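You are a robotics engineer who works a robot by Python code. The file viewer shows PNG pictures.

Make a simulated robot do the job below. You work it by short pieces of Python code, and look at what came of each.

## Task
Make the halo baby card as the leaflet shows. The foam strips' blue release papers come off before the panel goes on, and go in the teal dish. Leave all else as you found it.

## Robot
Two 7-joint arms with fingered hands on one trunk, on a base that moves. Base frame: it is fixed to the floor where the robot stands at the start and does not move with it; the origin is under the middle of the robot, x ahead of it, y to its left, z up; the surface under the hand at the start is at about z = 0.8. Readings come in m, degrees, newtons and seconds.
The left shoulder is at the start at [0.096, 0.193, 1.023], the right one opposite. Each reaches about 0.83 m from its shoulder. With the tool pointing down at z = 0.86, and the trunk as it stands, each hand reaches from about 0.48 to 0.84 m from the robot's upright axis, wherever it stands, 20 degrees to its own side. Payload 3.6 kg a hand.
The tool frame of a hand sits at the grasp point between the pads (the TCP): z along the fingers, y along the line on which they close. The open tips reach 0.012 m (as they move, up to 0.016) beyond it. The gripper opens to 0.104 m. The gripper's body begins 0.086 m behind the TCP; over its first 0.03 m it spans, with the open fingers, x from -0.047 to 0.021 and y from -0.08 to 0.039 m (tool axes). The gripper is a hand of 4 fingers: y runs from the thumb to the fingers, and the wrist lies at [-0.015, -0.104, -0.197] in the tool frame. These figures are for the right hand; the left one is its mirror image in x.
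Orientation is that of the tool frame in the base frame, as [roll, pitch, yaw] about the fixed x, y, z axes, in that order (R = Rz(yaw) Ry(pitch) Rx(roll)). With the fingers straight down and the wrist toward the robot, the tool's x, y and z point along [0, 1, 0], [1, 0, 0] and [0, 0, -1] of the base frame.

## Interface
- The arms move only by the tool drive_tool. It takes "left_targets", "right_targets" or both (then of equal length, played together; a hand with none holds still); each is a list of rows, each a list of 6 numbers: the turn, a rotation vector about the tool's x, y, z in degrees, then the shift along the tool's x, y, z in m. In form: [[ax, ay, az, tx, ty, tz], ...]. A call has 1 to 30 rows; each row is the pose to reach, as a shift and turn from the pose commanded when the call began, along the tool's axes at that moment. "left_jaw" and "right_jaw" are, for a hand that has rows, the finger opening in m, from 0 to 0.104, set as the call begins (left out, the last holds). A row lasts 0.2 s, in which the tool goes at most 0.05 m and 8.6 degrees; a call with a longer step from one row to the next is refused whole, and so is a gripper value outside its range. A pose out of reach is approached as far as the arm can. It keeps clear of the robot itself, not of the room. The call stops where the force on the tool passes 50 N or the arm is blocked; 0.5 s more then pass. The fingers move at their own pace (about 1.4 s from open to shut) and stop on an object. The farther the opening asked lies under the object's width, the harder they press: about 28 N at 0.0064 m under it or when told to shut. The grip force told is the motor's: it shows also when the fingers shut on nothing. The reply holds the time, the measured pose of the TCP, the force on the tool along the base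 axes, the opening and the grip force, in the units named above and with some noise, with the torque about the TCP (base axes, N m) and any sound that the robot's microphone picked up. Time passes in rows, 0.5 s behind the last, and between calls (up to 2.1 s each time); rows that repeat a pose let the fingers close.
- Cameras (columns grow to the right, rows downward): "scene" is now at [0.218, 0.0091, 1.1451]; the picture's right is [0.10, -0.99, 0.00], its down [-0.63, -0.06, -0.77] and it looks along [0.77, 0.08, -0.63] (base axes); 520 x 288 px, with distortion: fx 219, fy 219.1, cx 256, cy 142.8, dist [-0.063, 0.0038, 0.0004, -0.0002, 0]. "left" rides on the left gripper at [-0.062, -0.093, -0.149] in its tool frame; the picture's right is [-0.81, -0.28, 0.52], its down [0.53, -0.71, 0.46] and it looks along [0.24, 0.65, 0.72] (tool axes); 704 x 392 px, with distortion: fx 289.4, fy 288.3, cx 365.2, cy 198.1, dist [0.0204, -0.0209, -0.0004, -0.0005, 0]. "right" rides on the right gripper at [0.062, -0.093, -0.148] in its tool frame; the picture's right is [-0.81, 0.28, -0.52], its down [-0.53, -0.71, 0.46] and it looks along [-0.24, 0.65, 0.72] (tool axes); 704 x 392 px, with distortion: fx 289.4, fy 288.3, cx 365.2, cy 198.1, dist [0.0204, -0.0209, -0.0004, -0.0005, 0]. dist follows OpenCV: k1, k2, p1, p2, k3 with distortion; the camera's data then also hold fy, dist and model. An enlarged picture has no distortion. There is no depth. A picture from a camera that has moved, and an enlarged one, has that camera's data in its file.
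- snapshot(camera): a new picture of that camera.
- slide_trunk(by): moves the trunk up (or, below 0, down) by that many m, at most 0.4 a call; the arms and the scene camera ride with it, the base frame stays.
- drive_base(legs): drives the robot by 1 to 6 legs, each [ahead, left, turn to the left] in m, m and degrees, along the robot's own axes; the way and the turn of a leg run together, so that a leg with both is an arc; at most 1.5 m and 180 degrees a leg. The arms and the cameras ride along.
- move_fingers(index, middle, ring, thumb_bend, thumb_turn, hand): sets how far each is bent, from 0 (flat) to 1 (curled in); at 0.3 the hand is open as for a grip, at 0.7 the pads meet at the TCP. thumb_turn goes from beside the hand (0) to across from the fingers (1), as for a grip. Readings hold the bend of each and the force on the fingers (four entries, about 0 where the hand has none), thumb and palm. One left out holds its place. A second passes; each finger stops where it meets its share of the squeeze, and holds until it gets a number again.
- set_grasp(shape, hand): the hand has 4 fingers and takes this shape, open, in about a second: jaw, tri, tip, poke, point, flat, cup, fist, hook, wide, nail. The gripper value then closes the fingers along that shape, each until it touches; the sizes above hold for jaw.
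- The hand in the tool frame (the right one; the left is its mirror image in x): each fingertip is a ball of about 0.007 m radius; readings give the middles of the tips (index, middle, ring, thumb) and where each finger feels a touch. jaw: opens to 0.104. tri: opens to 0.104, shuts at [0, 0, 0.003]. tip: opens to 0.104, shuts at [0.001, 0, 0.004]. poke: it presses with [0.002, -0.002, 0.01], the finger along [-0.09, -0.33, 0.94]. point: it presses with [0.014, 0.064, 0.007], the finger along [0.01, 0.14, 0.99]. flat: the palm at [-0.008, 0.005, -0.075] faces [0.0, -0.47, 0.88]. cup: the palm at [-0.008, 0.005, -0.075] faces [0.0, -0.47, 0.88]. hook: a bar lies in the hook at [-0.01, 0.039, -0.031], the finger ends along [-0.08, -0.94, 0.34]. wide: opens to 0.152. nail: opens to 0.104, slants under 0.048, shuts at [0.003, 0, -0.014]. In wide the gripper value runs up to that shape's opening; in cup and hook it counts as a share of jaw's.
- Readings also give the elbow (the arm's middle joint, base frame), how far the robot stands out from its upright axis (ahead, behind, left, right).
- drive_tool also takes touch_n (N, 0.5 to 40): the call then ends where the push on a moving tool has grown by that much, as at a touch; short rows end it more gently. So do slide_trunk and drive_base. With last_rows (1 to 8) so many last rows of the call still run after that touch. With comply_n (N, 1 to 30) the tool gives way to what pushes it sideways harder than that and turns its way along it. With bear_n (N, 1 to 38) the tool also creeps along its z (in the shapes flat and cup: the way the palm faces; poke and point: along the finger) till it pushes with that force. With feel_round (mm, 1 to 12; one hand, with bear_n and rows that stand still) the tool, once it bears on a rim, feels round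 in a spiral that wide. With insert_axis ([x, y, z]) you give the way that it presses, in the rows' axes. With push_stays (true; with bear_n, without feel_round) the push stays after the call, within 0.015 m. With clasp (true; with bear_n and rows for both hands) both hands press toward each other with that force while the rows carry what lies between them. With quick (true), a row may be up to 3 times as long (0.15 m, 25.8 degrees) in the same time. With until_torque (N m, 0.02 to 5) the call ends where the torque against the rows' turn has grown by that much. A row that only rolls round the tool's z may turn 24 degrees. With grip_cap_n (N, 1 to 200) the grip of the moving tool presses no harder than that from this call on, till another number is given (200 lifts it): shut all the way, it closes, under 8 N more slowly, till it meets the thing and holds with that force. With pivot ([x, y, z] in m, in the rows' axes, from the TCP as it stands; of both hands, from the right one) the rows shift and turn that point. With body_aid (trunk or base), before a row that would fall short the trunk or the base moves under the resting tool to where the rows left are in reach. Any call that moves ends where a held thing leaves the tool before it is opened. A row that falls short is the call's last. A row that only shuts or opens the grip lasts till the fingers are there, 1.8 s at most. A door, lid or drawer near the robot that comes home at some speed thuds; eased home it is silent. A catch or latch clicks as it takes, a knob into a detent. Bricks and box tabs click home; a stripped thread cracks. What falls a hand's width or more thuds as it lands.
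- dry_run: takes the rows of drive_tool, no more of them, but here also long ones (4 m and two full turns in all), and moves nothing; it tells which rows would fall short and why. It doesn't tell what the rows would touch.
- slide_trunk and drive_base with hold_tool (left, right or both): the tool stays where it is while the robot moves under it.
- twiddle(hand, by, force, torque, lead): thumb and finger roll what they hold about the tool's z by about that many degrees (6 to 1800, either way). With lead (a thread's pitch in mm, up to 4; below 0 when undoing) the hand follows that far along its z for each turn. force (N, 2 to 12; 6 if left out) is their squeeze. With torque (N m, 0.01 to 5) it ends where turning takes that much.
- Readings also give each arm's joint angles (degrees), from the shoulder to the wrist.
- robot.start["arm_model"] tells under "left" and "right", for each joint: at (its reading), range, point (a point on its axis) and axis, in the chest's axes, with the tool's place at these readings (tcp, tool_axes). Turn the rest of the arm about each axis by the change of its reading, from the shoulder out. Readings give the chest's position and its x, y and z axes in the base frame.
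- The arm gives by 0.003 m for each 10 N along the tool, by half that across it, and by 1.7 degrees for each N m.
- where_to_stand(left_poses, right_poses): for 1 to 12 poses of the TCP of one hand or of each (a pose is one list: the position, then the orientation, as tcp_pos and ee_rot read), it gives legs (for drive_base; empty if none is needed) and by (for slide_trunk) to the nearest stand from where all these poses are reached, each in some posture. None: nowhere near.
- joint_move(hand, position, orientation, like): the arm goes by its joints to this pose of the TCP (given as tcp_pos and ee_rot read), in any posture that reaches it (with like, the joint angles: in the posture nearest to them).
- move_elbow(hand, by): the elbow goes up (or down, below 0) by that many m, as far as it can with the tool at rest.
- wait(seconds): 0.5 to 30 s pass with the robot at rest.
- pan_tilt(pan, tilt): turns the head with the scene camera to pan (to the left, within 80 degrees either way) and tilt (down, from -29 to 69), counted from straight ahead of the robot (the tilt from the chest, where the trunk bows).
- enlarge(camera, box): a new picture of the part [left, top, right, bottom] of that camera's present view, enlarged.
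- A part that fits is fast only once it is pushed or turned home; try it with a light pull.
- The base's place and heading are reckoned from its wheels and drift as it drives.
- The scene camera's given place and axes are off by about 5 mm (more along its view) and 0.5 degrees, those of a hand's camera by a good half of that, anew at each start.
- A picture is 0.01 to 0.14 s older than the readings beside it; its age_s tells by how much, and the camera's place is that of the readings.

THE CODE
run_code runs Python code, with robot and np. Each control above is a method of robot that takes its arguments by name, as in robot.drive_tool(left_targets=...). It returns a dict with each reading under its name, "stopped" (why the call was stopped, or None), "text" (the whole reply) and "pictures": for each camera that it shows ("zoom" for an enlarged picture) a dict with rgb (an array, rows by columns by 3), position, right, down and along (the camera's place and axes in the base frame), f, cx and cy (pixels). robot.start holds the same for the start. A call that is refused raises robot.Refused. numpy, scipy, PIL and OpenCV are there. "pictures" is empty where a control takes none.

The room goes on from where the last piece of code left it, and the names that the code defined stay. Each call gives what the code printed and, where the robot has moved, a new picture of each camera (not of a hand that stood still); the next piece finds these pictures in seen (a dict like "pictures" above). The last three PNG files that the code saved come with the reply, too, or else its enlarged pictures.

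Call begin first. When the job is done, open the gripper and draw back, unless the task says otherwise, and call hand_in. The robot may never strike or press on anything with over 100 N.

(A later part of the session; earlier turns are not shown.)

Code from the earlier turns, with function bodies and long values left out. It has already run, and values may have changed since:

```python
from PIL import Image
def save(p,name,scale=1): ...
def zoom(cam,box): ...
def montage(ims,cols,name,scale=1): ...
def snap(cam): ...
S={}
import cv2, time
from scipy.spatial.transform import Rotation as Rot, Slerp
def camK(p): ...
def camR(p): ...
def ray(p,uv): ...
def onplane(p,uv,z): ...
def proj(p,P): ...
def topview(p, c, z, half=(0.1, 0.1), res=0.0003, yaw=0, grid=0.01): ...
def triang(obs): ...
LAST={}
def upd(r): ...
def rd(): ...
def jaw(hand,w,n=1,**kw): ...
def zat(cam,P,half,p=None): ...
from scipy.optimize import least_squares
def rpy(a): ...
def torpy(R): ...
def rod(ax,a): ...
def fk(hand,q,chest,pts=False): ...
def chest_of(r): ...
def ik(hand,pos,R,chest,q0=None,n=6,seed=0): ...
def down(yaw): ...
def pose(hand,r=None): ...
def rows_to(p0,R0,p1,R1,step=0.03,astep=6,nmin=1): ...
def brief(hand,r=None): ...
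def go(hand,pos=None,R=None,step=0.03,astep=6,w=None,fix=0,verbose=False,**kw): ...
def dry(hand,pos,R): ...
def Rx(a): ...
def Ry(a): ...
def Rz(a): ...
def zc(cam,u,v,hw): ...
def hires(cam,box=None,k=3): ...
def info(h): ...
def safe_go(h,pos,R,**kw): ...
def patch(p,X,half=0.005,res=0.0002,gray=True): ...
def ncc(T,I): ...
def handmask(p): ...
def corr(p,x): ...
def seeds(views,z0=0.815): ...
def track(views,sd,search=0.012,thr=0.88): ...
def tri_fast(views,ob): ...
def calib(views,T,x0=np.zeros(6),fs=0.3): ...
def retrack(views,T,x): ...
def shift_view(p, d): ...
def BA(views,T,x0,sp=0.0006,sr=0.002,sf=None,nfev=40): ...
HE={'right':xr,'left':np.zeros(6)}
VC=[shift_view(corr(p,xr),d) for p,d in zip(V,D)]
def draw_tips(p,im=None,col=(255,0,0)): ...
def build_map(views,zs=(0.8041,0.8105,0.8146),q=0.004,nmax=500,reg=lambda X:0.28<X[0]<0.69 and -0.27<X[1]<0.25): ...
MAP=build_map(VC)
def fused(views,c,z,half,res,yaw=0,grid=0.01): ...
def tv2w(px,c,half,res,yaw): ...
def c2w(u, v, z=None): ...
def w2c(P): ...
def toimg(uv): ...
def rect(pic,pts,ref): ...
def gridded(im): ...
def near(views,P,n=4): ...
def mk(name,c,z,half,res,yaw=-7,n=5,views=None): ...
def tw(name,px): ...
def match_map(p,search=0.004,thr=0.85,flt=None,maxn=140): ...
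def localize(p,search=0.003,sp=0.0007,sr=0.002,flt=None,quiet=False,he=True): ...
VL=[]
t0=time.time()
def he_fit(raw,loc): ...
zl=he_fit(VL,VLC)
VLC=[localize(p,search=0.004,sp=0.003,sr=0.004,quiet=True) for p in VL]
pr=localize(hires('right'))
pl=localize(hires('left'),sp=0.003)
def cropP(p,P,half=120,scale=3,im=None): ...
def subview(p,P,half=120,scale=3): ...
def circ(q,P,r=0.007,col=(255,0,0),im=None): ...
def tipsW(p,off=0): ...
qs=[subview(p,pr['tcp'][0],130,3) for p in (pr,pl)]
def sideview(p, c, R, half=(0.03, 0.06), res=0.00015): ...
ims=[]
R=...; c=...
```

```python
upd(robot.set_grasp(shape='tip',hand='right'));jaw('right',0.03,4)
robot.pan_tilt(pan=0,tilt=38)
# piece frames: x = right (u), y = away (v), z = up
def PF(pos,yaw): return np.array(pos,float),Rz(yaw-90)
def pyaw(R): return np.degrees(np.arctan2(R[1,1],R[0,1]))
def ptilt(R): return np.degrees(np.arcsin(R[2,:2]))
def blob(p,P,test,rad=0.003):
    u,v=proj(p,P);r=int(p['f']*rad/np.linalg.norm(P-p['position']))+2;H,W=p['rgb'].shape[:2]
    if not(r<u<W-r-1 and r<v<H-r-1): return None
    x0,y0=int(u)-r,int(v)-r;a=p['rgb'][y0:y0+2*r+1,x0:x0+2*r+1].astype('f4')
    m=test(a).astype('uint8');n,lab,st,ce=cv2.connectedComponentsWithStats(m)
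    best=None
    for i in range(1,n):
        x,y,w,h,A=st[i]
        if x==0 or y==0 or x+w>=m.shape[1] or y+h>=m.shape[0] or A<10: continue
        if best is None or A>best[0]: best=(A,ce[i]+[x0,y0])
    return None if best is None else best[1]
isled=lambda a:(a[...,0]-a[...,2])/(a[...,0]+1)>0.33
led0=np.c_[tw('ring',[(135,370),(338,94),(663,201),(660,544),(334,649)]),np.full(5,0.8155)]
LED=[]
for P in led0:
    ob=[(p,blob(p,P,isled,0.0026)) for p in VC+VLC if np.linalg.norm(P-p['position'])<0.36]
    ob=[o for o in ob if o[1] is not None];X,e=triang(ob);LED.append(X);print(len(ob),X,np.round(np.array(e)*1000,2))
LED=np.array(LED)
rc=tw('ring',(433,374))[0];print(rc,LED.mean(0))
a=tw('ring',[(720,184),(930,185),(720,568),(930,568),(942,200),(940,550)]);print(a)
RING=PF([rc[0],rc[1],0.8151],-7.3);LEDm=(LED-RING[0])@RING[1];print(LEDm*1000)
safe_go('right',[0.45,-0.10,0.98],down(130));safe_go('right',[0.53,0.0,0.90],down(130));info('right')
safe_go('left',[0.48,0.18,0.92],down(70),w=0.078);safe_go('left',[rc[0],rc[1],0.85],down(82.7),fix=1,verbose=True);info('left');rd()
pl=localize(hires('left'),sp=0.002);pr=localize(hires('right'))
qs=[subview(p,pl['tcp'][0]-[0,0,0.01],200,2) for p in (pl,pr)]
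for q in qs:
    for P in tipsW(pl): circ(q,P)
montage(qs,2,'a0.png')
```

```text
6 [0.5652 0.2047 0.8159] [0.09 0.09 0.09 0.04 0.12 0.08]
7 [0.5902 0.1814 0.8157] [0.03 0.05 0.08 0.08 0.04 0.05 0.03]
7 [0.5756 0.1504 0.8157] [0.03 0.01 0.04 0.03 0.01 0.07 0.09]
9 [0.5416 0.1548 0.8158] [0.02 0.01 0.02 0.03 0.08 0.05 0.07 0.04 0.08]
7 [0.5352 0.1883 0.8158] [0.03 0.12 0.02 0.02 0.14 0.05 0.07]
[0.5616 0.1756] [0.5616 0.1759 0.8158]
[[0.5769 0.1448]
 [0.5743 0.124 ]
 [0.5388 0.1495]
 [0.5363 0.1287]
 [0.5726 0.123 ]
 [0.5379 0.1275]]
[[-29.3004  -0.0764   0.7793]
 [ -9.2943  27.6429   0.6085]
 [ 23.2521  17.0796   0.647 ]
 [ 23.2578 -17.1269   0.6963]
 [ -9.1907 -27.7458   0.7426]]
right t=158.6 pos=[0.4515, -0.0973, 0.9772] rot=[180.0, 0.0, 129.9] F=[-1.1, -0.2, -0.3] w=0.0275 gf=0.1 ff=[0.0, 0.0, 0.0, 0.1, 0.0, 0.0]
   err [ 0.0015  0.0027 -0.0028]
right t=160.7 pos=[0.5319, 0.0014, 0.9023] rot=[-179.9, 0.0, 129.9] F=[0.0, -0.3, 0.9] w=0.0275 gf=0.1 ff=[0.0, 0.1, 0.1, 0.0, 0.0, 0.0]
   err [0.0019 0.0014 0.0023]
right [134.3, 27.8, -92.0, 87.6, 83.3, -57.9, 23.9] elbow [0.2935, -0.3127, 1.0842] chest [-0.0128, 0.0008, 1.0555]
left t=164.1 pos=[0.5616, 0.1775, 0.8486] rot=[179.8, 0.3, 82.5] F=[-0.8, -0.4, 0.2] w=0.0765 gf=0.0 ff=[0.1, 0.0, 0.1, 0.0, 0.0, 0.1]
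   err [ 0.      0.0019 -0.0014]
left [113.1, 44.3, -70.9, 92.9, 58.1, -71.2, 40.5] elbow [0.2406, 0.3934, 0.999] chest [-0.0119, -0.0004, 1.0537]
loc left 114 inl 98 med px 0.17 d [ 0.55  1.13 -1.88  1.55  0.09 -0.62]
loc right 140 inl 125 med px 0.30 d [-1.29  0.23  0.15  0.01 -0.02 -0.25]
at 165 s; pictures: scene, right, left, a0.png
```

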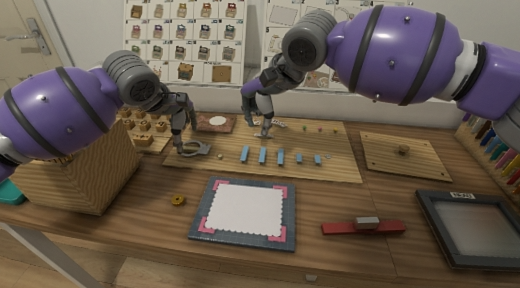

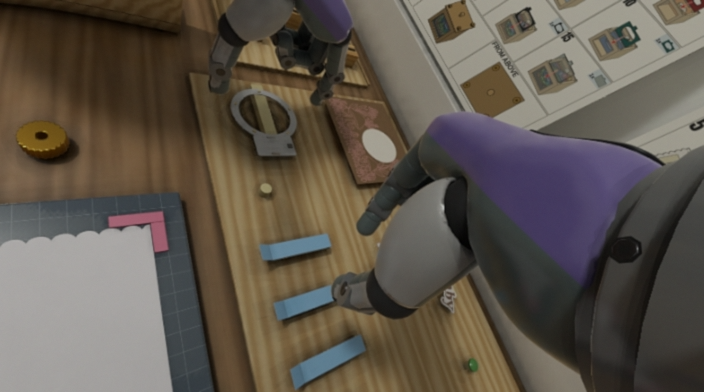

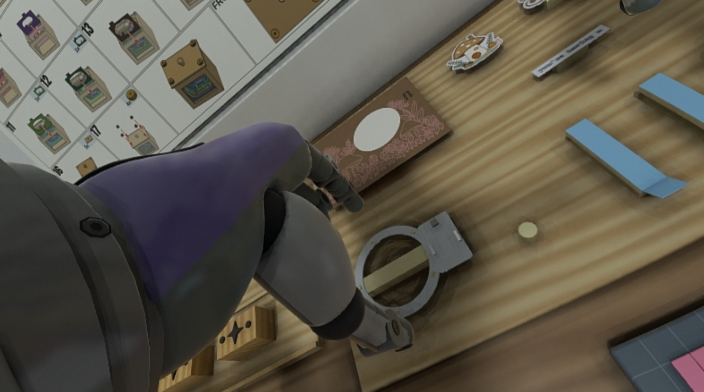

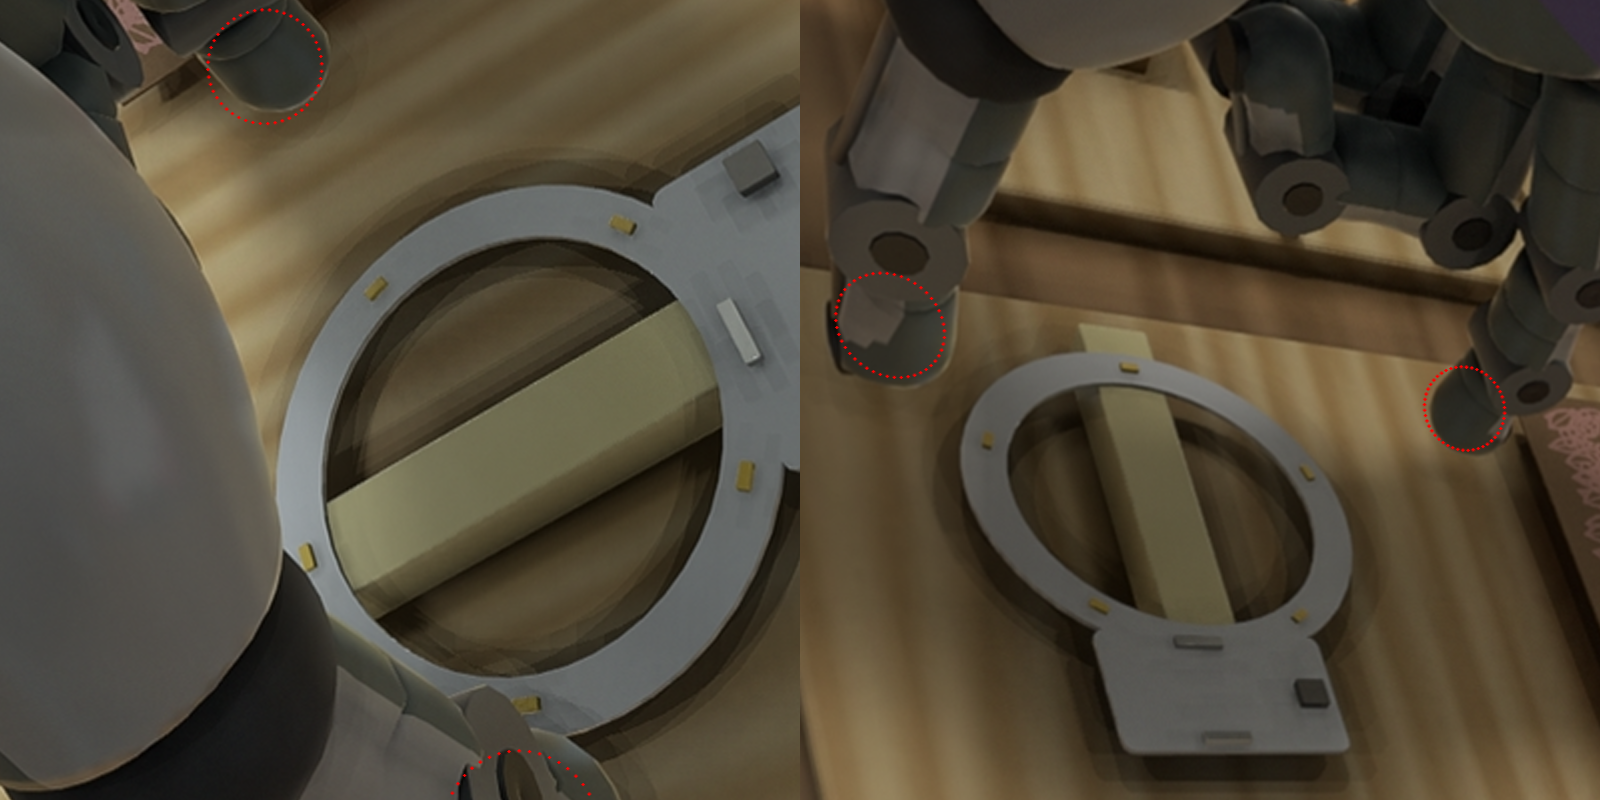

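```python
c,R=pl['tcp']
P,e=triang([(qs[0],(272,55)),(qs[1],(671,411))]);print(R.T@(P-c),pl['tips'][0],e)
def rel(hand,d,rv=(0,0,0),n=1,hold=0,**kw):
    # d, rv in base axes
    p0,R0=pose(hand);a=np.r_[R0.T@np.array(rv,float),R0.T@np.array(d,float)]
    rows=[list(map(float,a*(k+1)/n)) for k in range(n)];rows+=[rows[-1]]*hold
    return upd(robot.drive_tool(**{hand+'_targets':rows},**kw))
p0=pose('left')[0]
for ax in (1,0,2):
    for s in [0.5,0.5,0.5,0.5,-0.5,-0.5,-0.5,-0.5]:
        d=np.zeros(3);d[ax]=s/1000;rel('left',d);print(ax,s,((pose('left')[0]-p0)*1000).round(1),LAST['left_ee_rot'])
for k in range(3):
    rd();print('wait',((pose('left')[0]-p0)*1000).round(1),LAST['left_ee_rot'])
```

```text
[-0.0019  0.0459  0.0028] [0.     0.0459 0.0041] [0.00019822291779383075, 0.0001982229177936974]
1 0.5 [-1.6 -0.8  1.7] [179.8, 0.3, 82.5]
1 0.5 [-1.6 -0.7  1.5] [179.8, 0.3, 82.5]
1 0.5 [-1.3  1.5  1. ] [179.8, 0.3, 82.5]
1 0.5 [-1.5  0.4  0.9] [179.8, 0.3, 82.5]
1 -0.5 [-1.9 -1.8  0.4] [179.8, 0.3, 82.5]
1 -0.5 [-2.5 -0.7  1.8] [179.8, 0.3, 82.5]
1 -0.5 [-2.9 -1.8  0.3] [179.8, 0.3, 82.5]
1 -0.5 [-2.9 -1.9  0.2] [179.8, 0.3, 82.5]
0 0.5 [-2.9 -1.9  0.2] [179.8, 0.3, 82.5]
0 0.5 [-2.1 -1.9  1.1] [179.8, 0.3, 82.5]
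0 0.5 [-0.4 -2.   1.1] [179.8, 0.3, 82.5]
0 0.5 [-1.7 -1.5  0.6] [179.8, 0.3, 82.5]
0 -0.5 [-1.4 -0.8  1.3] [179.8, 0.3, 82.5]
0 -0.5 [-1.3 -0.7  1.3] [179.8, 0.3, 82.5]
0 -0.5 [-1.4  0.   0.7] [179.8, 0.3, 82.5]
0 -0.5 [-1.5  0.   0.6] [179.8, 0.3, 82.5]
2 0.5 [-2.7 -1.6  0.9] [179.8, 0.3, 82.5]
2 0.5 [-2.7 -1.6  0.9] [179.8, 0.3, 82.5]
2 0.5 [-2.4 -0.9  1.6] [179.9, 0.3, 82.5]
2 0.5 [-2.4 -0.9  1.8] [179.8, 0.3, 82.5]
2 -0.5 [-2.3 -1.8  1.3] [179.8, 0.3, 82.5]
2 -0.5 [-3.  -1.5  2.1] [179.9, 0.3, 82.5]
2 -0.5 [-0.1 -0.9  1.3] [179.8, 0.3, 82.5]
2 -0.5 [ 0.2 -1.3 -0.5] [179.8, 0.3, 82.5]
wait [ 0.1 -1.4 -0.6] [179.8, 0.3, 82.5]
wait [ 0.1 -1.4 -0.6] [179.8, 0.3, 82.5]
wait [ 0.1 -1.4 -0.6] [179.8, 0.3, 82.5]
at 176 s; pictures: scene
```

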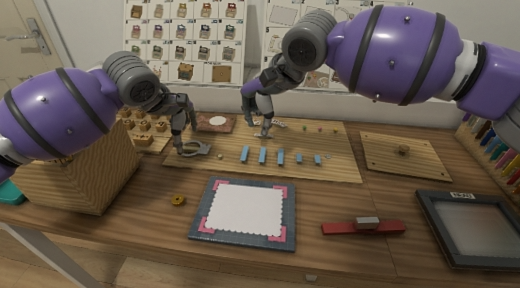

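```python
def quickview(cam,box=None,k=2):
    box=box or {'left':[352,60,704,392],'right':[0,0,352,392]}[cam]
    return hires(cam,box,k)
q=localize(hires('left'),sp=0.002);m0=q['tcp'][0];p0=pose('left')[0];cmd=np.zeros(3)
for d in [(0,0,0),(0,0,0),(0,0.5,0),(0,0.5,0),(0,0.5,0),(0,-0.5,0),(0,-1,0),(0.5,0,0),(1,0,0),(0,0,2),(-1.5,0,0),(0,0,-2)]:
    rel('left',np.array(d)/1000);cmd+=d;q=localize(quickview('left'),sp=0.002,quiet=True)
    print(cmd,'read',((pose('left')[0]-p0)*1000).round(1),'seen',((q['tcp'][0]-m0)*1000).round(2),LAST['left_joint angles'],LAST['chest position'],torpy(q['tcp'][1]).round(2))
```

```text
loc left 115 inl 95 med px 0.17 d [-0.15  1.16 -2.42  1.85 -0.73  0.55]
[0. 0. 0.] read [0. 0. 0.] seen [-0.06  0.06 -0.12] [112.8, 44.3, -70.6, 93.0, 57.9, -71.3, 40.5] [-0.0118, -0.0005, 1.0537] [179.77   0.25  82.53]
[0. 0. 0.] read [0. 0. 0.] seen [-0.07  0.06 -0.13] [112.8, 44.3, -70.6, 93.0, 57.9, -71.3, 40.5] [-0.0118, -0.0005, 1.0537] [179.76   0.26  82.53]
[0.  0.5 0. ] read [-1.9  1.2  0.9] seen [-2.04  1.83  0.01] [112.7, 44.5, -70.6, 93.3, 57.8, -71.4, 40.6] [-0.0118, -0.0005, 1.0537] [179.77   0.32  82.53]
[0. 1. 0.] read [-2.4  2.3  1.1] seen [-2.87  3.3   0.2 ] [112.8, 44.6, -70.5, 93.3, 58.0, -71.5, 40.5] [-0.0118, -0.0005, 1.0537] [179.85   0.2   82.53]
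[0.  1.5 0. ] read [-2.3  2.3  1.1] seen [-2.79  3.28  0.22] [112.8, 44.6, -70.5, 93.3, 58.0, -71.5, 40.5] [-0.0118, -0.0006, 1.0537] [179.86   0.2   82.53]
[0. 1. 0.] read [-2.3  2.3  1.1] seen [-2.81  3.35  0.2 ] [112.8, 44.6, -70.5, 93.3, 58.0, -71.5, 40.5] [-0.0118, -0.0005, 1.0537] [179.85   0.2   82.53]
[0. 0. 0.] read [-2.1  0.4  2. ] seen [-3.07  1.16  2.12] [112.8, 44.4, -70.5, 93.3, 57.9, -71.5, 40.6] [-0.0118, -0.0005, 1.0537] [179.8    0.31  82.52]
[0.5 0.  0. ] read [-0.8  0.2  0.7] seen [-0.72  0.66  0.25] [112.8, 44.3, -70.5, 93.0, 57.9, -71.5, 40.5] [-0.0118, -0.0005, 1.0537] [179.89   0.23  82.42]
[1.5 0.  0. ] read [-0.8  0.1  0.8] seen [-0.76  0.53  0.35] [112.8, 44.3, -70.5, 93.0, 57.9, -71.5, 40.5] [-0.0118, -0.0005, 1.0537] [179.78   0.24  82.42]
[1.5 0.  2. ] read [-0.7  0.8  3.2] seen [-0.24  1.32  3.87] [113.0, 44.2, -70.4, 93.0, 58.1, -71.8, 40.4] [-0.0118, -0.0006, 1.0537] [179.9    0.32  82.55]
[0. 0. 2.] read [-3.  -0.8  3.1] seen [-2.11 -1.83  2.79] [112.9, 44.4, -70.4, 93.5, 58.0, -71.8, 40.6] [-0.0118, -0.0005, 1.0537] [179.82   0.3   82.5 ]
[0. 0. 0.] read [-2.5  0.6  1.2] seen [-3.01  0.42  1.47] [112.8, 44.4, -70.4, 93.5, 57.9, -71.7, 40.7] [-0.0118, -0.0005, 1.0537] [179.81   0.28  82.6 ]
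at 182 s; pictures: scene, 577_zoom.png, 580_zoom.png, 581_zoom.png
```

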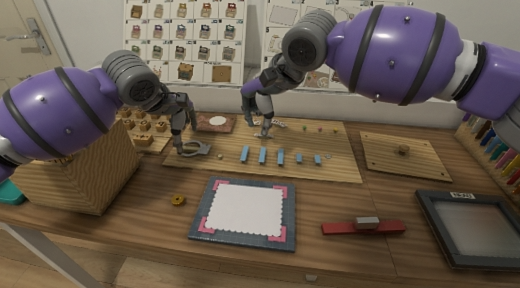

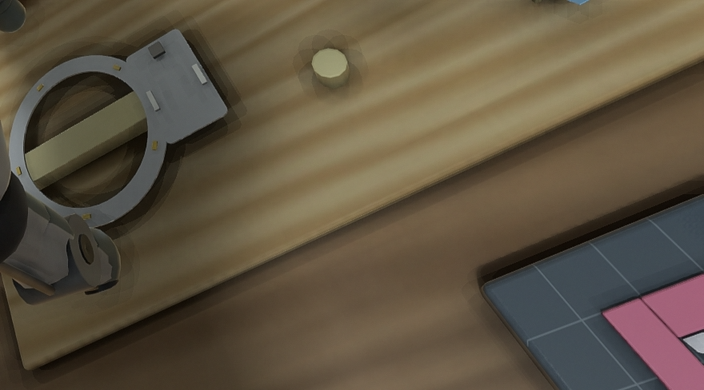

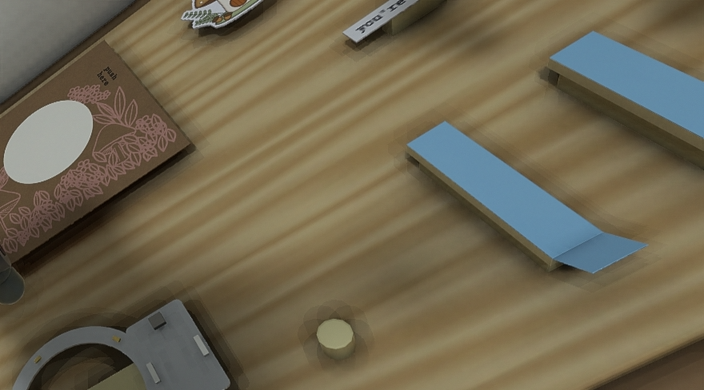

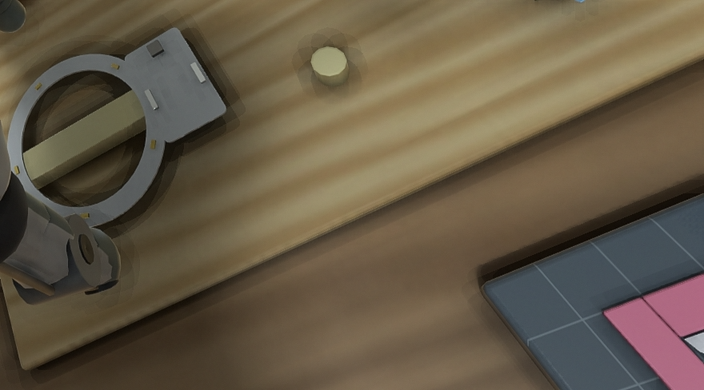

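```python
rs=np.random.RandomState(1)
def trial(name,fn,n=10):
    p0=pose('left')[0];E=[];cmd=np.zeros(3)
    for k in range(n):
        d=fn(k);cmd+=d;E.append(pose('left')[0]-p0-cmd)
    E=np.array(E)*1000;print(name,'std',E.std(0).round(2),'mean',E.mean(0).round(2),'t',LAST['clock']);return E
def mk_(amp,**kw):
    def f(k):
        d=np.array([0,0,amp*(1 if k%2==0 else -1)]);rel('left',d,**kw);return d
    return f
print(trial('tiny',mk_(0.00002)).round(1).T)
trial('0.2',mk_(0.0002))
trial('3mm',mk_(0.003))
trial('3mm hold',mk_(0.003,hold=5))
trial('3mm n10',mk_(0.003,n=10))
trial('3mm touch',mk_(0.003,n=3,touch_n=5))
trial('20mm',mk_(0.02,n=2))
Image.new('RGB',(8,8)).save('a0.png')
```

```text
tiny std [0.04 0.   0.04] mean [-0.02  0.   -0.23] t 184.5
[[ 0.  -0.1 -0.1  0.   0.   0.   0.   0.   0.   0. ]
 [ 0.   0.   0.   0.   0.   0.   0.   0.   0.   0. ]
 [-0.3 -0.3 -0.2 -0.2 -0.2 -0.2 -0.2 -0.2 -0.2 -0.2]]
0.2 std [0.7  0.72 0.59] mean [ 0.58 -0.19  1.04] t 188.8
3mm std [0.85 0.76 0.95] mean [ 1.33  0.2  -0.11] t 194.4
3mm hold std [0.71 0.61 0.82] mean [-0.62 -0.75  1.78] t 207.4
3mm n10 std [0.89 0.68 1.2 ] mean [ 0.22  0.29 -0.94] t 229.5
3mm touch std [0.9  0.66 0.76] mean [-0.38 -0.27 -0.49] t 238.8
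20mm std [0.54 0.96 0.84] mean [-1.01  0.38 -2.05] t 246.8
at 247 s; pictures: scene, a0.png
```

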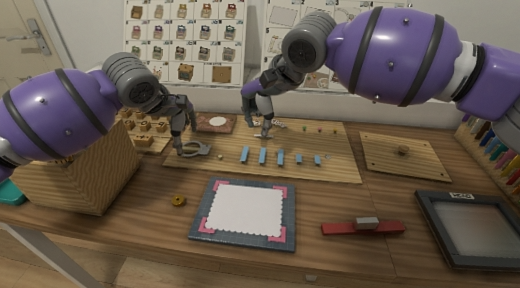

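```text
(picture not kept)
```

```python
for n,tot in [(30,0.6),(30,1.5),(15,1.5),(1,0.05),(1,0.1)]:
    p0=pose('left')[0];print('rows',n,'total',tot)
    for k in range(6):
        s=1 if k<3 else -1
        rel('left',[0,s*tot/1000,0],n=n);print('   ',((pose('left')[0]-p0)*1000).round(1))
print(LAST['clock'])
Image.new('RGB',(8,8)).save('a0.png')
```

```text
rows 30 total 0.6
    [ 1.7 -2.4 -0.3]
    [2.2 1.  1. ]
    [2.4 1.2 1.9]
    [1.3 1.2 1.5]
    [ 1.3  0.7 -0.3]
    [ 1.6 -1.8  1.5]
rows 30 total 1.5
    [0.2 2.7 0.2]
    [0.7 5.2 0. ]
    [-1.6  7.9 -0.3]
    [-1.3  5.  -0.5]
    [-1.3  4.1 -1.2]
    [-0.7  1.3 -1.5]
rows 15 total 1.5
    [1.3 1.4 1.7]
    [0.5 4.1 1.2]
    [1.1 5.2 2.3]
    [0.2 3.9 1.1]
    [-0.8  3.   1.4]
    [-0.3  0.6  1.1]
rows 1 total 0.05
    [0. 0. 0.]
    [0.1 0.1 0. ]
    [0.1 0.1 0.1]
    [0.1 0.1 0.1]
    [0.1 0.1 0. ]
    [0.1 0.1 0. ]
rows 1 total 0.1
    [ 0.  -0.1  0.1]
    [ 0.  -0.1  0. ]
    [ 0.  -0.1  0. ]
    [ 0.  -0.1  0.1]
    [0. 0. 0.]
    [ 0.4 -0.6 -0.2]
342.8
at 343 s; pictures: scene, a0.png
```

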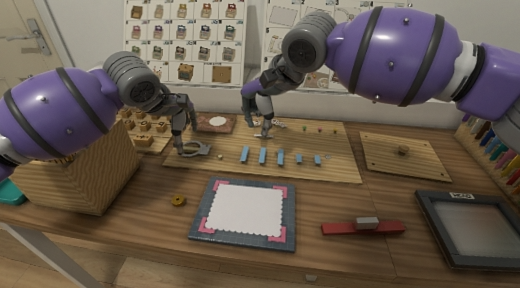

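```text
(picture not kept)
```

```python
def kill(test):
    n=0
    for m in MAP:
        if test(m['X']) and not m.get('dead'): m['dead']=True;n+=1
    print('dropped',n,'map points')
DOFF={'left':np.array([0.0004,0.001,-0.002]),'right':np.zeros(3)}
def look(hand,box=None,k=2,quiet=True,flt=None):
    p=hires(hand,box or {'left':[352,0,704,392],'right':[0,0,352,392]}[hand],k)
    q=corr(p,HE[hand]);q['mask']=handmask(q);q=shift_view(q,np.r_[DOFF[hand],0,0,0])
    return localize(q,sp=0.001,quiet=quiet,he=False,flt=flt)
def servo(hand,measure,tol=0.0005,tolz=(-0.0005,0.0005),tola=0.5,nmax=25,grow=0.03,verbose=True,maxmove=0.012):
    # measure() -> (position error, rotation error vector in degrees, extra), base axes
    hist=[];cmd=np.zeros(3);rs=np.random.RandomState(int(LAST['clock']*10));zc=(tolz[0]+tolz[1])/2
    for k in range(nmax):
        e,a,ex=measure();g=1+grow*k
        ok=np.linalg.norm(e[:2])<tol*g and abs(e[2]-zc)<(tolz[1]-zc)*g and np.linalg.norm(a)<tola*g
        if verbose: print('  ',k,(e*1000).round(2),np.round(a,2),'F',LAST[hand+'_force'])
        if ok: print('servo ok after',k,(e*1000).round(2),np.round(a,2));return True,ex
        if k==nmax-1: break
        hist.append(e-cmd);w=0.8**np.arange(len(hist))[::-1]
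        m=(np.array(hist)*w[:,None]).sum(0)/w.sum()+cmd-[0,0,zc]
        d=-m
        if np.linalg.norm(d)>maxmove: print('servo: large error',d);return False,ex
        if np.linalg.norm(d)<0.0005: d=d-0.3*(e-[0,0,zc])+rs.randn(3)*0.00015
        rv=-np.array(a) if np.linalg.norm(a)>tola*0.7 else np.zeros(3)
        r=rel(hand,d,rv,n=2);cmd+=d
        if r['stopped']: brief(hand);return False,ex
    print('servo gave up',(e*1000).round(2));return False,ex
def tool_meas(hand,pos,R):
    def m():
        q=look(hand);c,Rq=q['tcp']
        return c-pos,np.degrees(Rot.from_matrix(Rq@R.T).as_rotvec()),q
    return m
def gomap(hand,pos,R,**kw): return go(hand,np.array(pos)-DOFF[hand],R,**kw)
Rg=down(82.7);tp=np.array([rc[0],rc[1],0.8202])+Rg@[0.0015,-0.0003,0]
gomap('left',tp+[0,0,0.015],Rg)
t0=time.time();servo('left',tool_meas('left',tp+[0,0,0.015],Rg),tol=0.0015,tolz=(-0.002,0.002));print(time.time()-t0)
rel('left',[0,0,-0.014],n=3,touch_n=4);brief('left')
ok,pl=servo('left',tool_meas('left',tp,Rg),tol=0.0008,tolz=(-0.0005,0.0004))
pr=look('right',k=3)
qs=[subview(p,pl['tcp'][0]-[0,0,0.003],h,400/h) for p,h in ((pl,160),(pr,200))]
for q in qs:
    for P in tipsW(pl): circ(q,P)
montage(qs,2,'a0.png')
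```

```text
0 [-1.28 -0.4  -0.92] [0.25 0.   0.26] F [-0.1, 1.0, 0.2]
servo ok after 0 [-1.28 -0.4  -0.92] [0.25 0.   0.26]
5.574559688568115
left t=344.6 pos=[0.5623, 0.1765, 0.8263] rot=[179.7, -0.2, 83.0] F=[0.7, 0.0, 0.0] w=0.0765 gf=0.1 ff=[0.0, 0.0, 0.1, 0.1, 0.0, 0.0] | the left forearm leant on something, up to 17 N
   0 [0.46 0.12 3.17] [ 0.17 -0.27  0.28] F [0.7, 0.0, 0.0]
   1 [-0.26 -0.55  3.3 ] [ 0.07 -0.28 -0.04] F [0.2, -0.2, 0.2]
   2 [ 0.09 -0.5   3.36] [ 0.06 -0.27 -0.06] F [0.7, 0.6, 0.9]
   3 [1.1  0.15 2.58] [ 0.04 -0.53  0.03] F [0.3, -0.1, 0.3]
   4 [0.97 1.66 3.05] [-0.05 -0.23  0.12] F [0.5, 0.4, 0.5]
   5 [0.99 1.45 3.17] [-0.07 -0.31  0.12] F [0.6, 0.8, -0.8]
left t=349.4 pos=[0.5662, 0.1761, 0.8273] rot=[179.3, 0.1, 82.7] F=[-0.7, -0.1, -0.5] w=0.0765 gf=0.0 ff=[0.1, 0.0, 0.0, 0.1, 0.0, 0.0] STOPPED: stopped in row 2 (left hand): the arm was blocked (forearm on something outside); the commanded pose is now the measured one | the left forearm leant on something, up to 51 N / hardest press of base, trunk or arm so far: 51 N / stops so far: 1 / stopped in row 2 (left hand): the arm was blocked (forearm on something outside); the commanded pose is now the measured one
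at 349 s; hardest press of base, trunk or arm so far: 51 N; pictures: scene, left, a0.png
```

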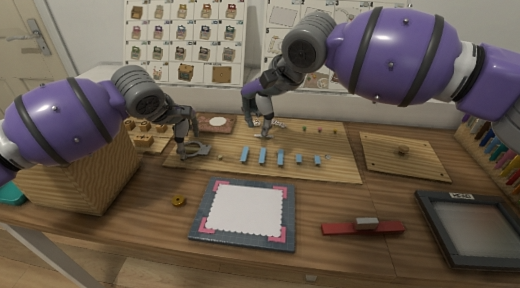

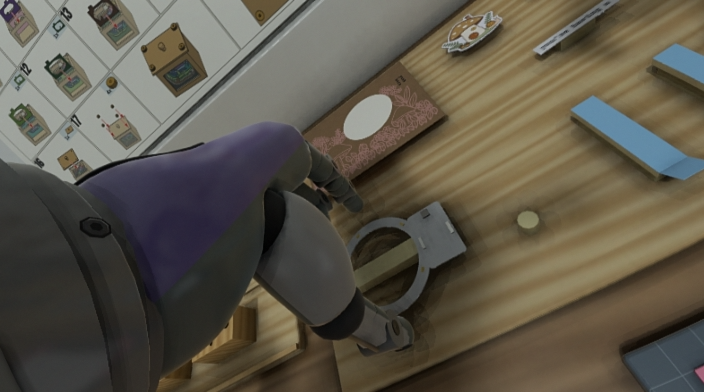

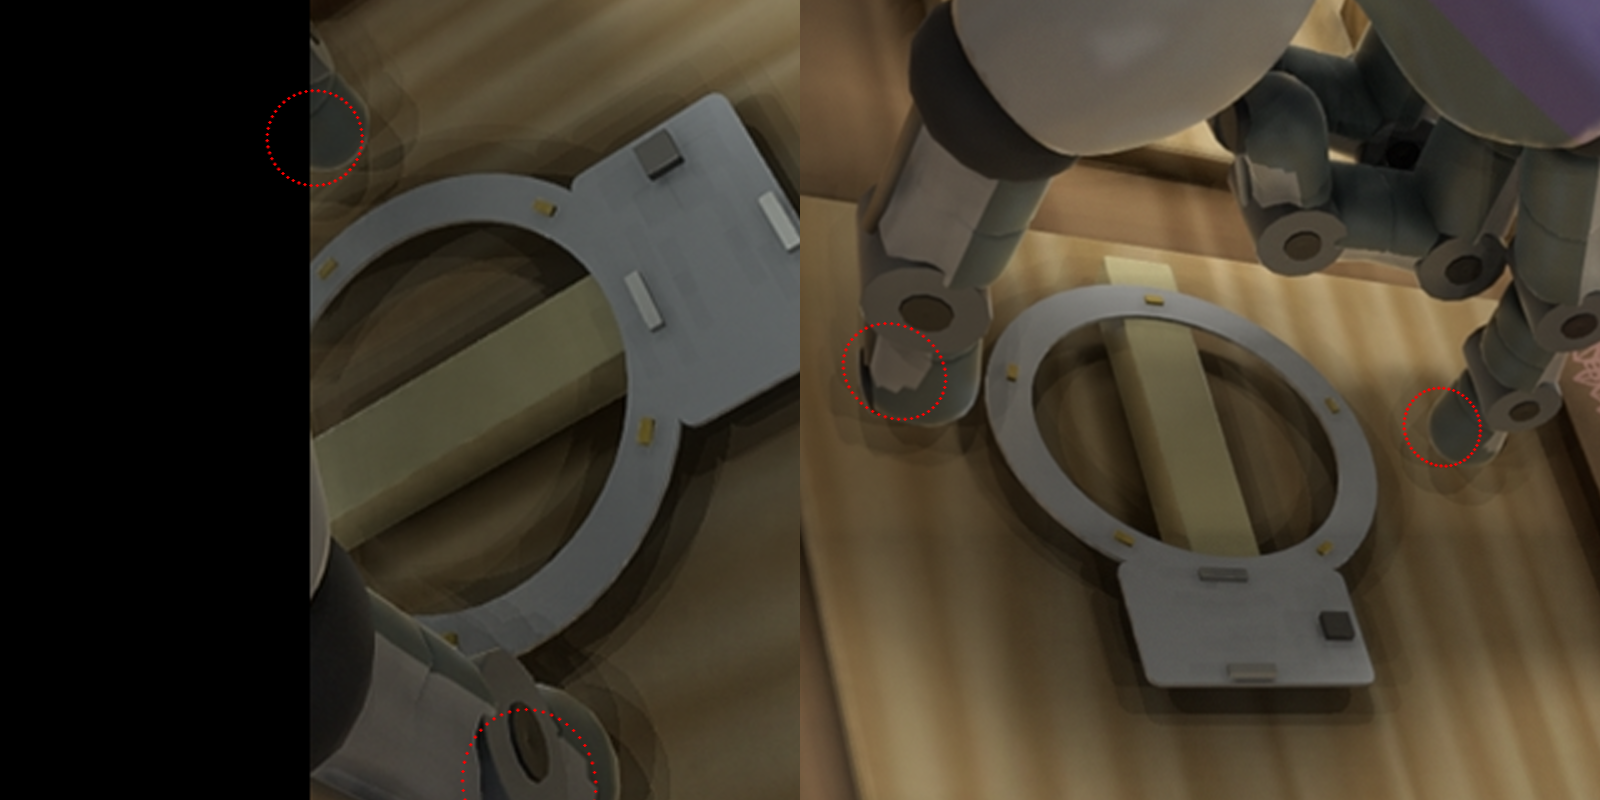

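```python
info('left')
q_hit=np.array(LAST['left_joint angles']);ch_hit=chest_of(LAST);print(fk('left',q_hit,ch_hit,True)[2])
rel('left',[0,0,0.05],n=3);brief('left');info('left')
r=upd(robot.move_elbow(hand='left',by=0.12));brief('left');info('left')
print(fk('left',LAST['left_joint angles'],chest_of(LAST),True)[2])
robot.pan_tilt(pan=45,tilt=35);s=snap('scene');montage([S['l2'],s],2,'a0.png',1.5)
```

```text
left [113.9, 44.6, -76.8, 92.2, 57.1, -66.3, 43.1] elbow [0.2394, 0.3924, 1.0042] chest [-0.0132, -0.0001, 1.056]
[[0.0027 0.1245 1.0443]
 [0.0025 0.1925 1.0443]
 [0.0676 0.2584 1.0307]
 [0.2404 0.392  1.0015]
 [0.325  0.3456 1.0056]
 [0.4602 0.205  1.0233]
 [0.4935 0.2007 0.9798]]
left t=350.4 pos=[0.5656, 0.1752, 0.8766] rot=[179.3, 0.1, 82.6] F=[1.1, 0.1, 0.6] w=0.0765 gf=0.1 ff=[0.0, 0.0, 0.0, 0.1, 0.0, 0.0] | hardest press of base, trunk or arm so far: 51 N / stops so far: 1
left [118.1, 43.8, -73.9, 91.6, 60.8, -71.6, 40.7] elbow [0.2462, 0.391, 1.0198] chest [-0.0135, -0.0004, 1.0561]
left t=351.7 pos=[0.5656, 0.1753, 0.8767] rot=[179.3, 0.1, 82.7] F=[-0.1, -0.9, -0.8] w=0.0765 gf=0.1 ff=[0.0, 0.0, 0.0, 0.0, 0.0, 0.1] | hardest press of base, trunk or arm so far: 51 N / stops so far: 1
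left [134.1, 44.8, -96.9, 91.7, 69.7, -60.6, 46.3] elbow [0.2423, 0.3897, 1.0759] chest [-0.0119, -0.0002, 1.0544]
[[0.004  0.1244 1.0427]
 [0.0038 0.1924 1.0427]
 [0.0693 0.2586 1.0524]
 [0.243  0.3924 1.0746]
 [0.3276 0.3457 1.0758]
 [0.4628 0.2041 1.072 ]
 [0.4962 0.1998 1.0286]]
at 353 s; hardest press of base, trunk or arm so far: 51 N; pictures: scene, left, a0.png
```

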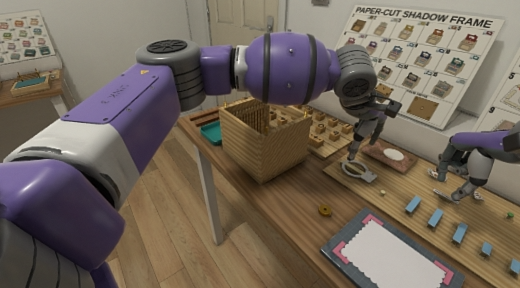

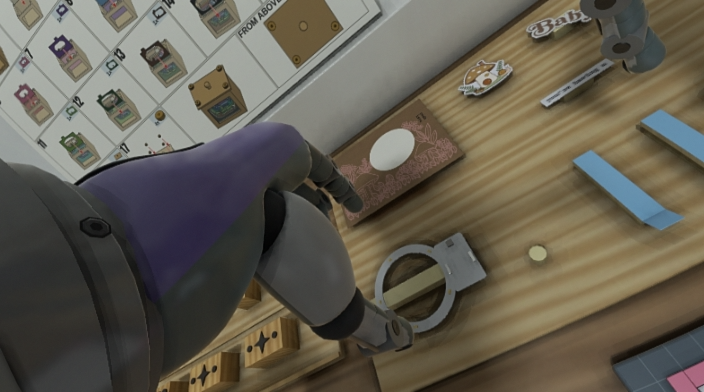

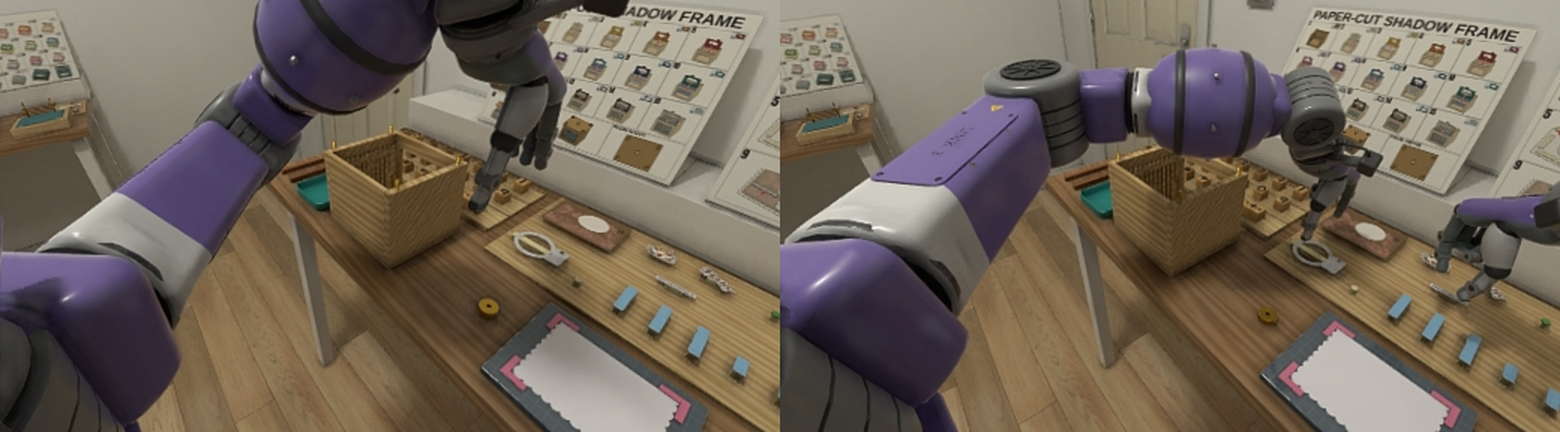

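```python
BOXLO=np.array([0.355,0.285,0.8]);BOXHI=np.array([0.55,0.50,0.952])
def clearance(hand,q=None,ch=None):
    q=LAST[hand+'_joint angles'] if q is None else q;ch=ch or chest_of(LAST)
    p,R,P=fk(hand,q,ch,True);o=[]
    for a,b,r in [(P[1],P[3],0.06),(P[3],P[5],0.062),(P[5],P[6],0.045),(P[6],p+R@[0,0,-0.08],0.05),(p+R@[0,0,-0.08],p+R@[0,0,-0.02],0.045)]:
        X=a+np.outer(np.linspace(0,1,15),b-a)
        o.append(np.linalg.norm(np.maximum(0,np.maximum(BOXLO-X,X-BOXHI)),axis=1).min()-r)
    return min(o)
def ik_near(hand,pos,R,q,ch):
    q=np.array(q,float)
    for it in range(25):
        p,Rt=fk(hand,q,ch);e=np.r_[pos-p,0.2*Rot.from_matrix(R@Rt.T).as_rotvec()]
        if np.linalg.norm(e)<0.0005: break
        e*=min(1,0.04/np.linalg.norm(e));J=np.zeros((6,7))
        for j in range(7):
            qq=q.copy();qq[j]+=0.01;p2,R2=fk(hand,qq,ch);J[:,j]=np.r_[p2-p,0.2*Rot.from_matrix(R2@Rt.T).as_rotvec()]/0.01
        q=q+J.T@np.linalg.solve(J@J.T+1e-8*np.eye(6),e)
    return q
print('at the contact',clearance('left',q_hit,ch_hit),'now',clearance('left'))
print('predicted at ring',clearance('left',ik_near('left',tp+[0,0,0.002],Rg,LAST['left_joint angles'],chest_of(LAST))))
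def upd(r):
    LAST.clear();LAST.update(r)
    if 'leant' in r['text'] or 'blocked' in r['text']:
        print(r['text']);raise RuntimeError('arm contact')
    return r
def brief(hand,r=None):
    r=r or LAST
    s=f"{hand} t={r['clock']} pos={r[hand+'_tcp_pos']} rot={r[hand+'_ee_rot']} F={r.get(hand+'_mean force',r[hand+'_force'])} w={r[hand+'_grip_width']} gf={r[hand+'_grip_force']} ff={r[hand+'_finger forces']}"
    if r['stopped']: s+=f" STOPPED: {r['stopped']}"
    ex=[l for l in r['text'].split('\n') if not any(l.startswith(k) for k in ('clock','left_','right_','trunk travel','robot x','stands out','chest ','head pan','right joints allow','left joints allow','hardest press','stops so far','stopped in'))]
    if ex: s+=' | '+' / '.join(ex)
    print(s)
_go=go
def go(hand,pos=None,R=None,**kw):
    if hand=='left':
        p0,R0=pose(hand);pos=p0 if pos is None else np.array(pos,float);R=R0 if R is None else R
        def pred():
            q=LAST['left_joint angles'];ch=chest_of(LAST);cs=[];sl=Slerp([0,1],Rot.from_matrix([R0,R]))
            for s in np.linspace(0.2,1,5):
                q=ik_near(hand,p0+(pos-p0)*s,sl(s).as_matrix(),q,ch);cs.append(clearance(hand,q,ch))
            return min(cs)
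        c=pred()
        if c<0.03 and p0[2]>0.84:
            upd(robot.move_elbow(hand='left',by=0.08));c2=pred();print('elbow raised; predicted clearance',round(c,3),'->',round(c2,3));c=c2
        if c<0.015: raise RuntimeError('box clearance %.3f'%c)
    r=_go(hand,pos,R,**kw)
    if hand=='left' and clearance(hand)<0.025: print('box clearance only',round(clearance(hand),3))
    return r
im=np.asarray(Image.fromarray(s['rgb']).resize((1560,864),Image.LANCZOS)).copy()
im0=np.asarray(Image.fromarray(S['l2']['rgb']).resize((1560,864),Image.LANCZOS)).copy()
for uv in [(520,358),(612,312),(441,285)]:
    P=onplane(S['l2'],np.array(uv)/2,0.8)
    for I,p in ((im,s),(im0,S['l2'])): cv2.circle(I,tuple((proj(p,P)*3).astype(int)),4,(255,0,0),-1)
montage([im0[200:650,500:1100],im[200:650,500:1100]],2,'a0.png')
```

```text
at the contact -0.0014092801297451024 now 0.05507387222052974
predicted at ring 0.018204312304113165
at 353 s; hardest press of base, trunk or arm so far: 51 N; pictures: a0.png
```

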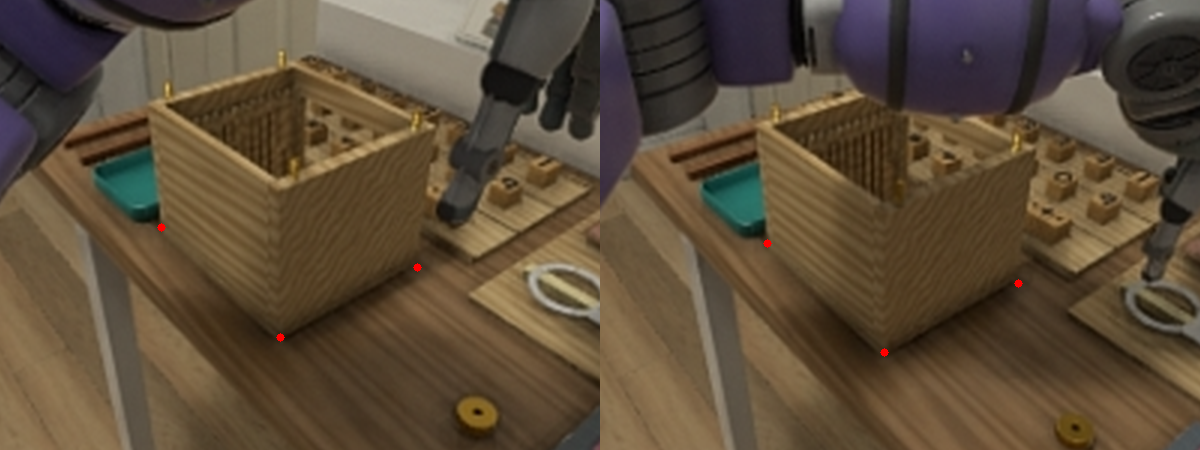

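```python
upd(robot.move_elbow(hand='left',by=0.1));info('left');print(clearance('left'))
print('predicted at ring',clearance('left',ik_near('left',tp+[0,0,0.002],Rg,LAST['left_joint angles'],chest_of(LAST))))
gomap('left',tp+[0,0,0.03],Rg);info('left');print(clearance('left'))
gomap('left',tp+[0,0,0.014],Rg);info('left');print(clearance('left'))
Image.new('RGB',(8,8)).save('a0.png')
```

```text
left [134.1, 44.8, -96.9, 91.7, 69.7, -60.6, 46.3] elbow [0.2423, 0.3897, 1.0759] chest [-0.012, -0.0002, 1.0544]
0.05509011140891161
predicted at ring 0.018197547424192814
left [131.8, 45.3, -97.3, 92.8, 67.7, -59.5, 47.8] elbow [0.2412, 0.3927, 1.0663] chest [-0.0118, -0.0002, 1.0544]
0.0425210315124184
elbow raised; predicted clearance 0.029 -> 0.029
left [129.7, 45.6, -97.7, 92.9, 65.8, -57.9, 48.5] elbow [0.2411, 0.3981, 1.0547] chest [-0.0119, -0.0001, 1.0544]
0.02698285474580578
at 357 s; hardest press of base, trunk or arm so far: 51 N; pictures: scene, left, a0.png
```

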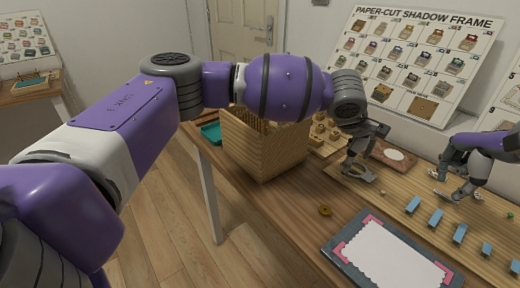

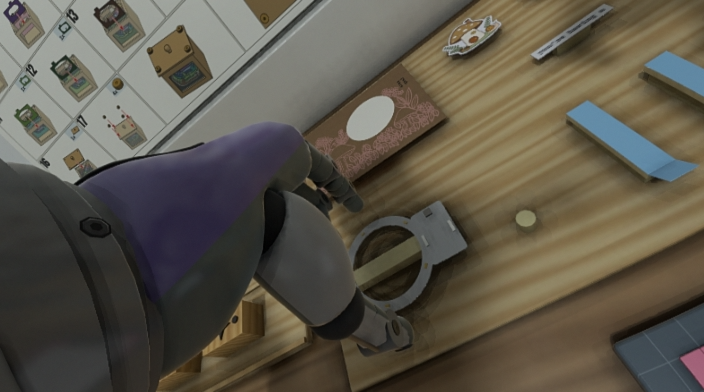

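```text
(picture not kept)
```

```python
_rel=rel
def rel(hand,d,rv=(0,0,0),n=1,hold=0,**kw):
    if hand=='left' and clearance('left')+min(0,d[2])*0.8<0.008 and d[2]<0.003: raise RuntimeError('box clearance')
    return _rel(hand,d,rv,n,hold,**kw)
def look(hand,box=None,k=2,quiet=True,flt=None):
    p=hires(hand,box or {'left':[300,0,704,392],'right':[0,0,404,392]}[hand],k)
    q=corr(p,HE[hand]);q['mask']=handmask(q);q=shift_view(q,np.r_[DOFF[hand],0,0,0])
    return localize(q,sp=0.001,quiet=quiet,he=False,flt=flt)
q=look('left');e=q['tcp'][0]-tp;print(e)
rel('left',-e,n=3,touch_n=4);brief('left');print(clearance('left'))
ok,pl=servo('left',tool_meas('left',tp,Rg),tol=0.0008,tolz=(-0.0005,0.0004));print(clearance('left'))
pr=look('right',k=3)
qs=[subview(p,pl['tcp'][0]-[0,0,0.003],h,400/h) for p,h in ((pl,160),(pr,200))]
for q in qs:
    for P in tipsW(pl): circ(q,P)
montage(qs,2,'a0.png')
```

```text
[-0.002   0.0025  0.0125]
left t=357.6 pos=[0.5625, 0.1755, 0.8229] rot=[180.0, 0.0, 82.8] F=[0.1, 0.8, 0.5] w=0.0765 gf=0.2 ff=[0.0, 0.1, 0.0, 0.0, 0.0, 0.0]
0.01768633289663503
   0 [0.76 0.37 0.11] [0.08 0.   0.11] F [0.1, 0.8, 0.5]
   1 [ 1.12 -0.98  0.54] [0.04 0.05 0.12] F [-0.1, -0.2, 0.2]
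   2 [ 0.32 -0.09 -0.08] [-0.01  0.06  0.04] F [-0.2, 0.8, 0.1]
servo ok after 2 [ 0.32 -0.09 -0.08] [-0.01  0.06  0.04]
0.016981115238478922
at 359 s; hardest press of base, trunk or arm so far: 51 N; pictures: scene, left, a0.png
```

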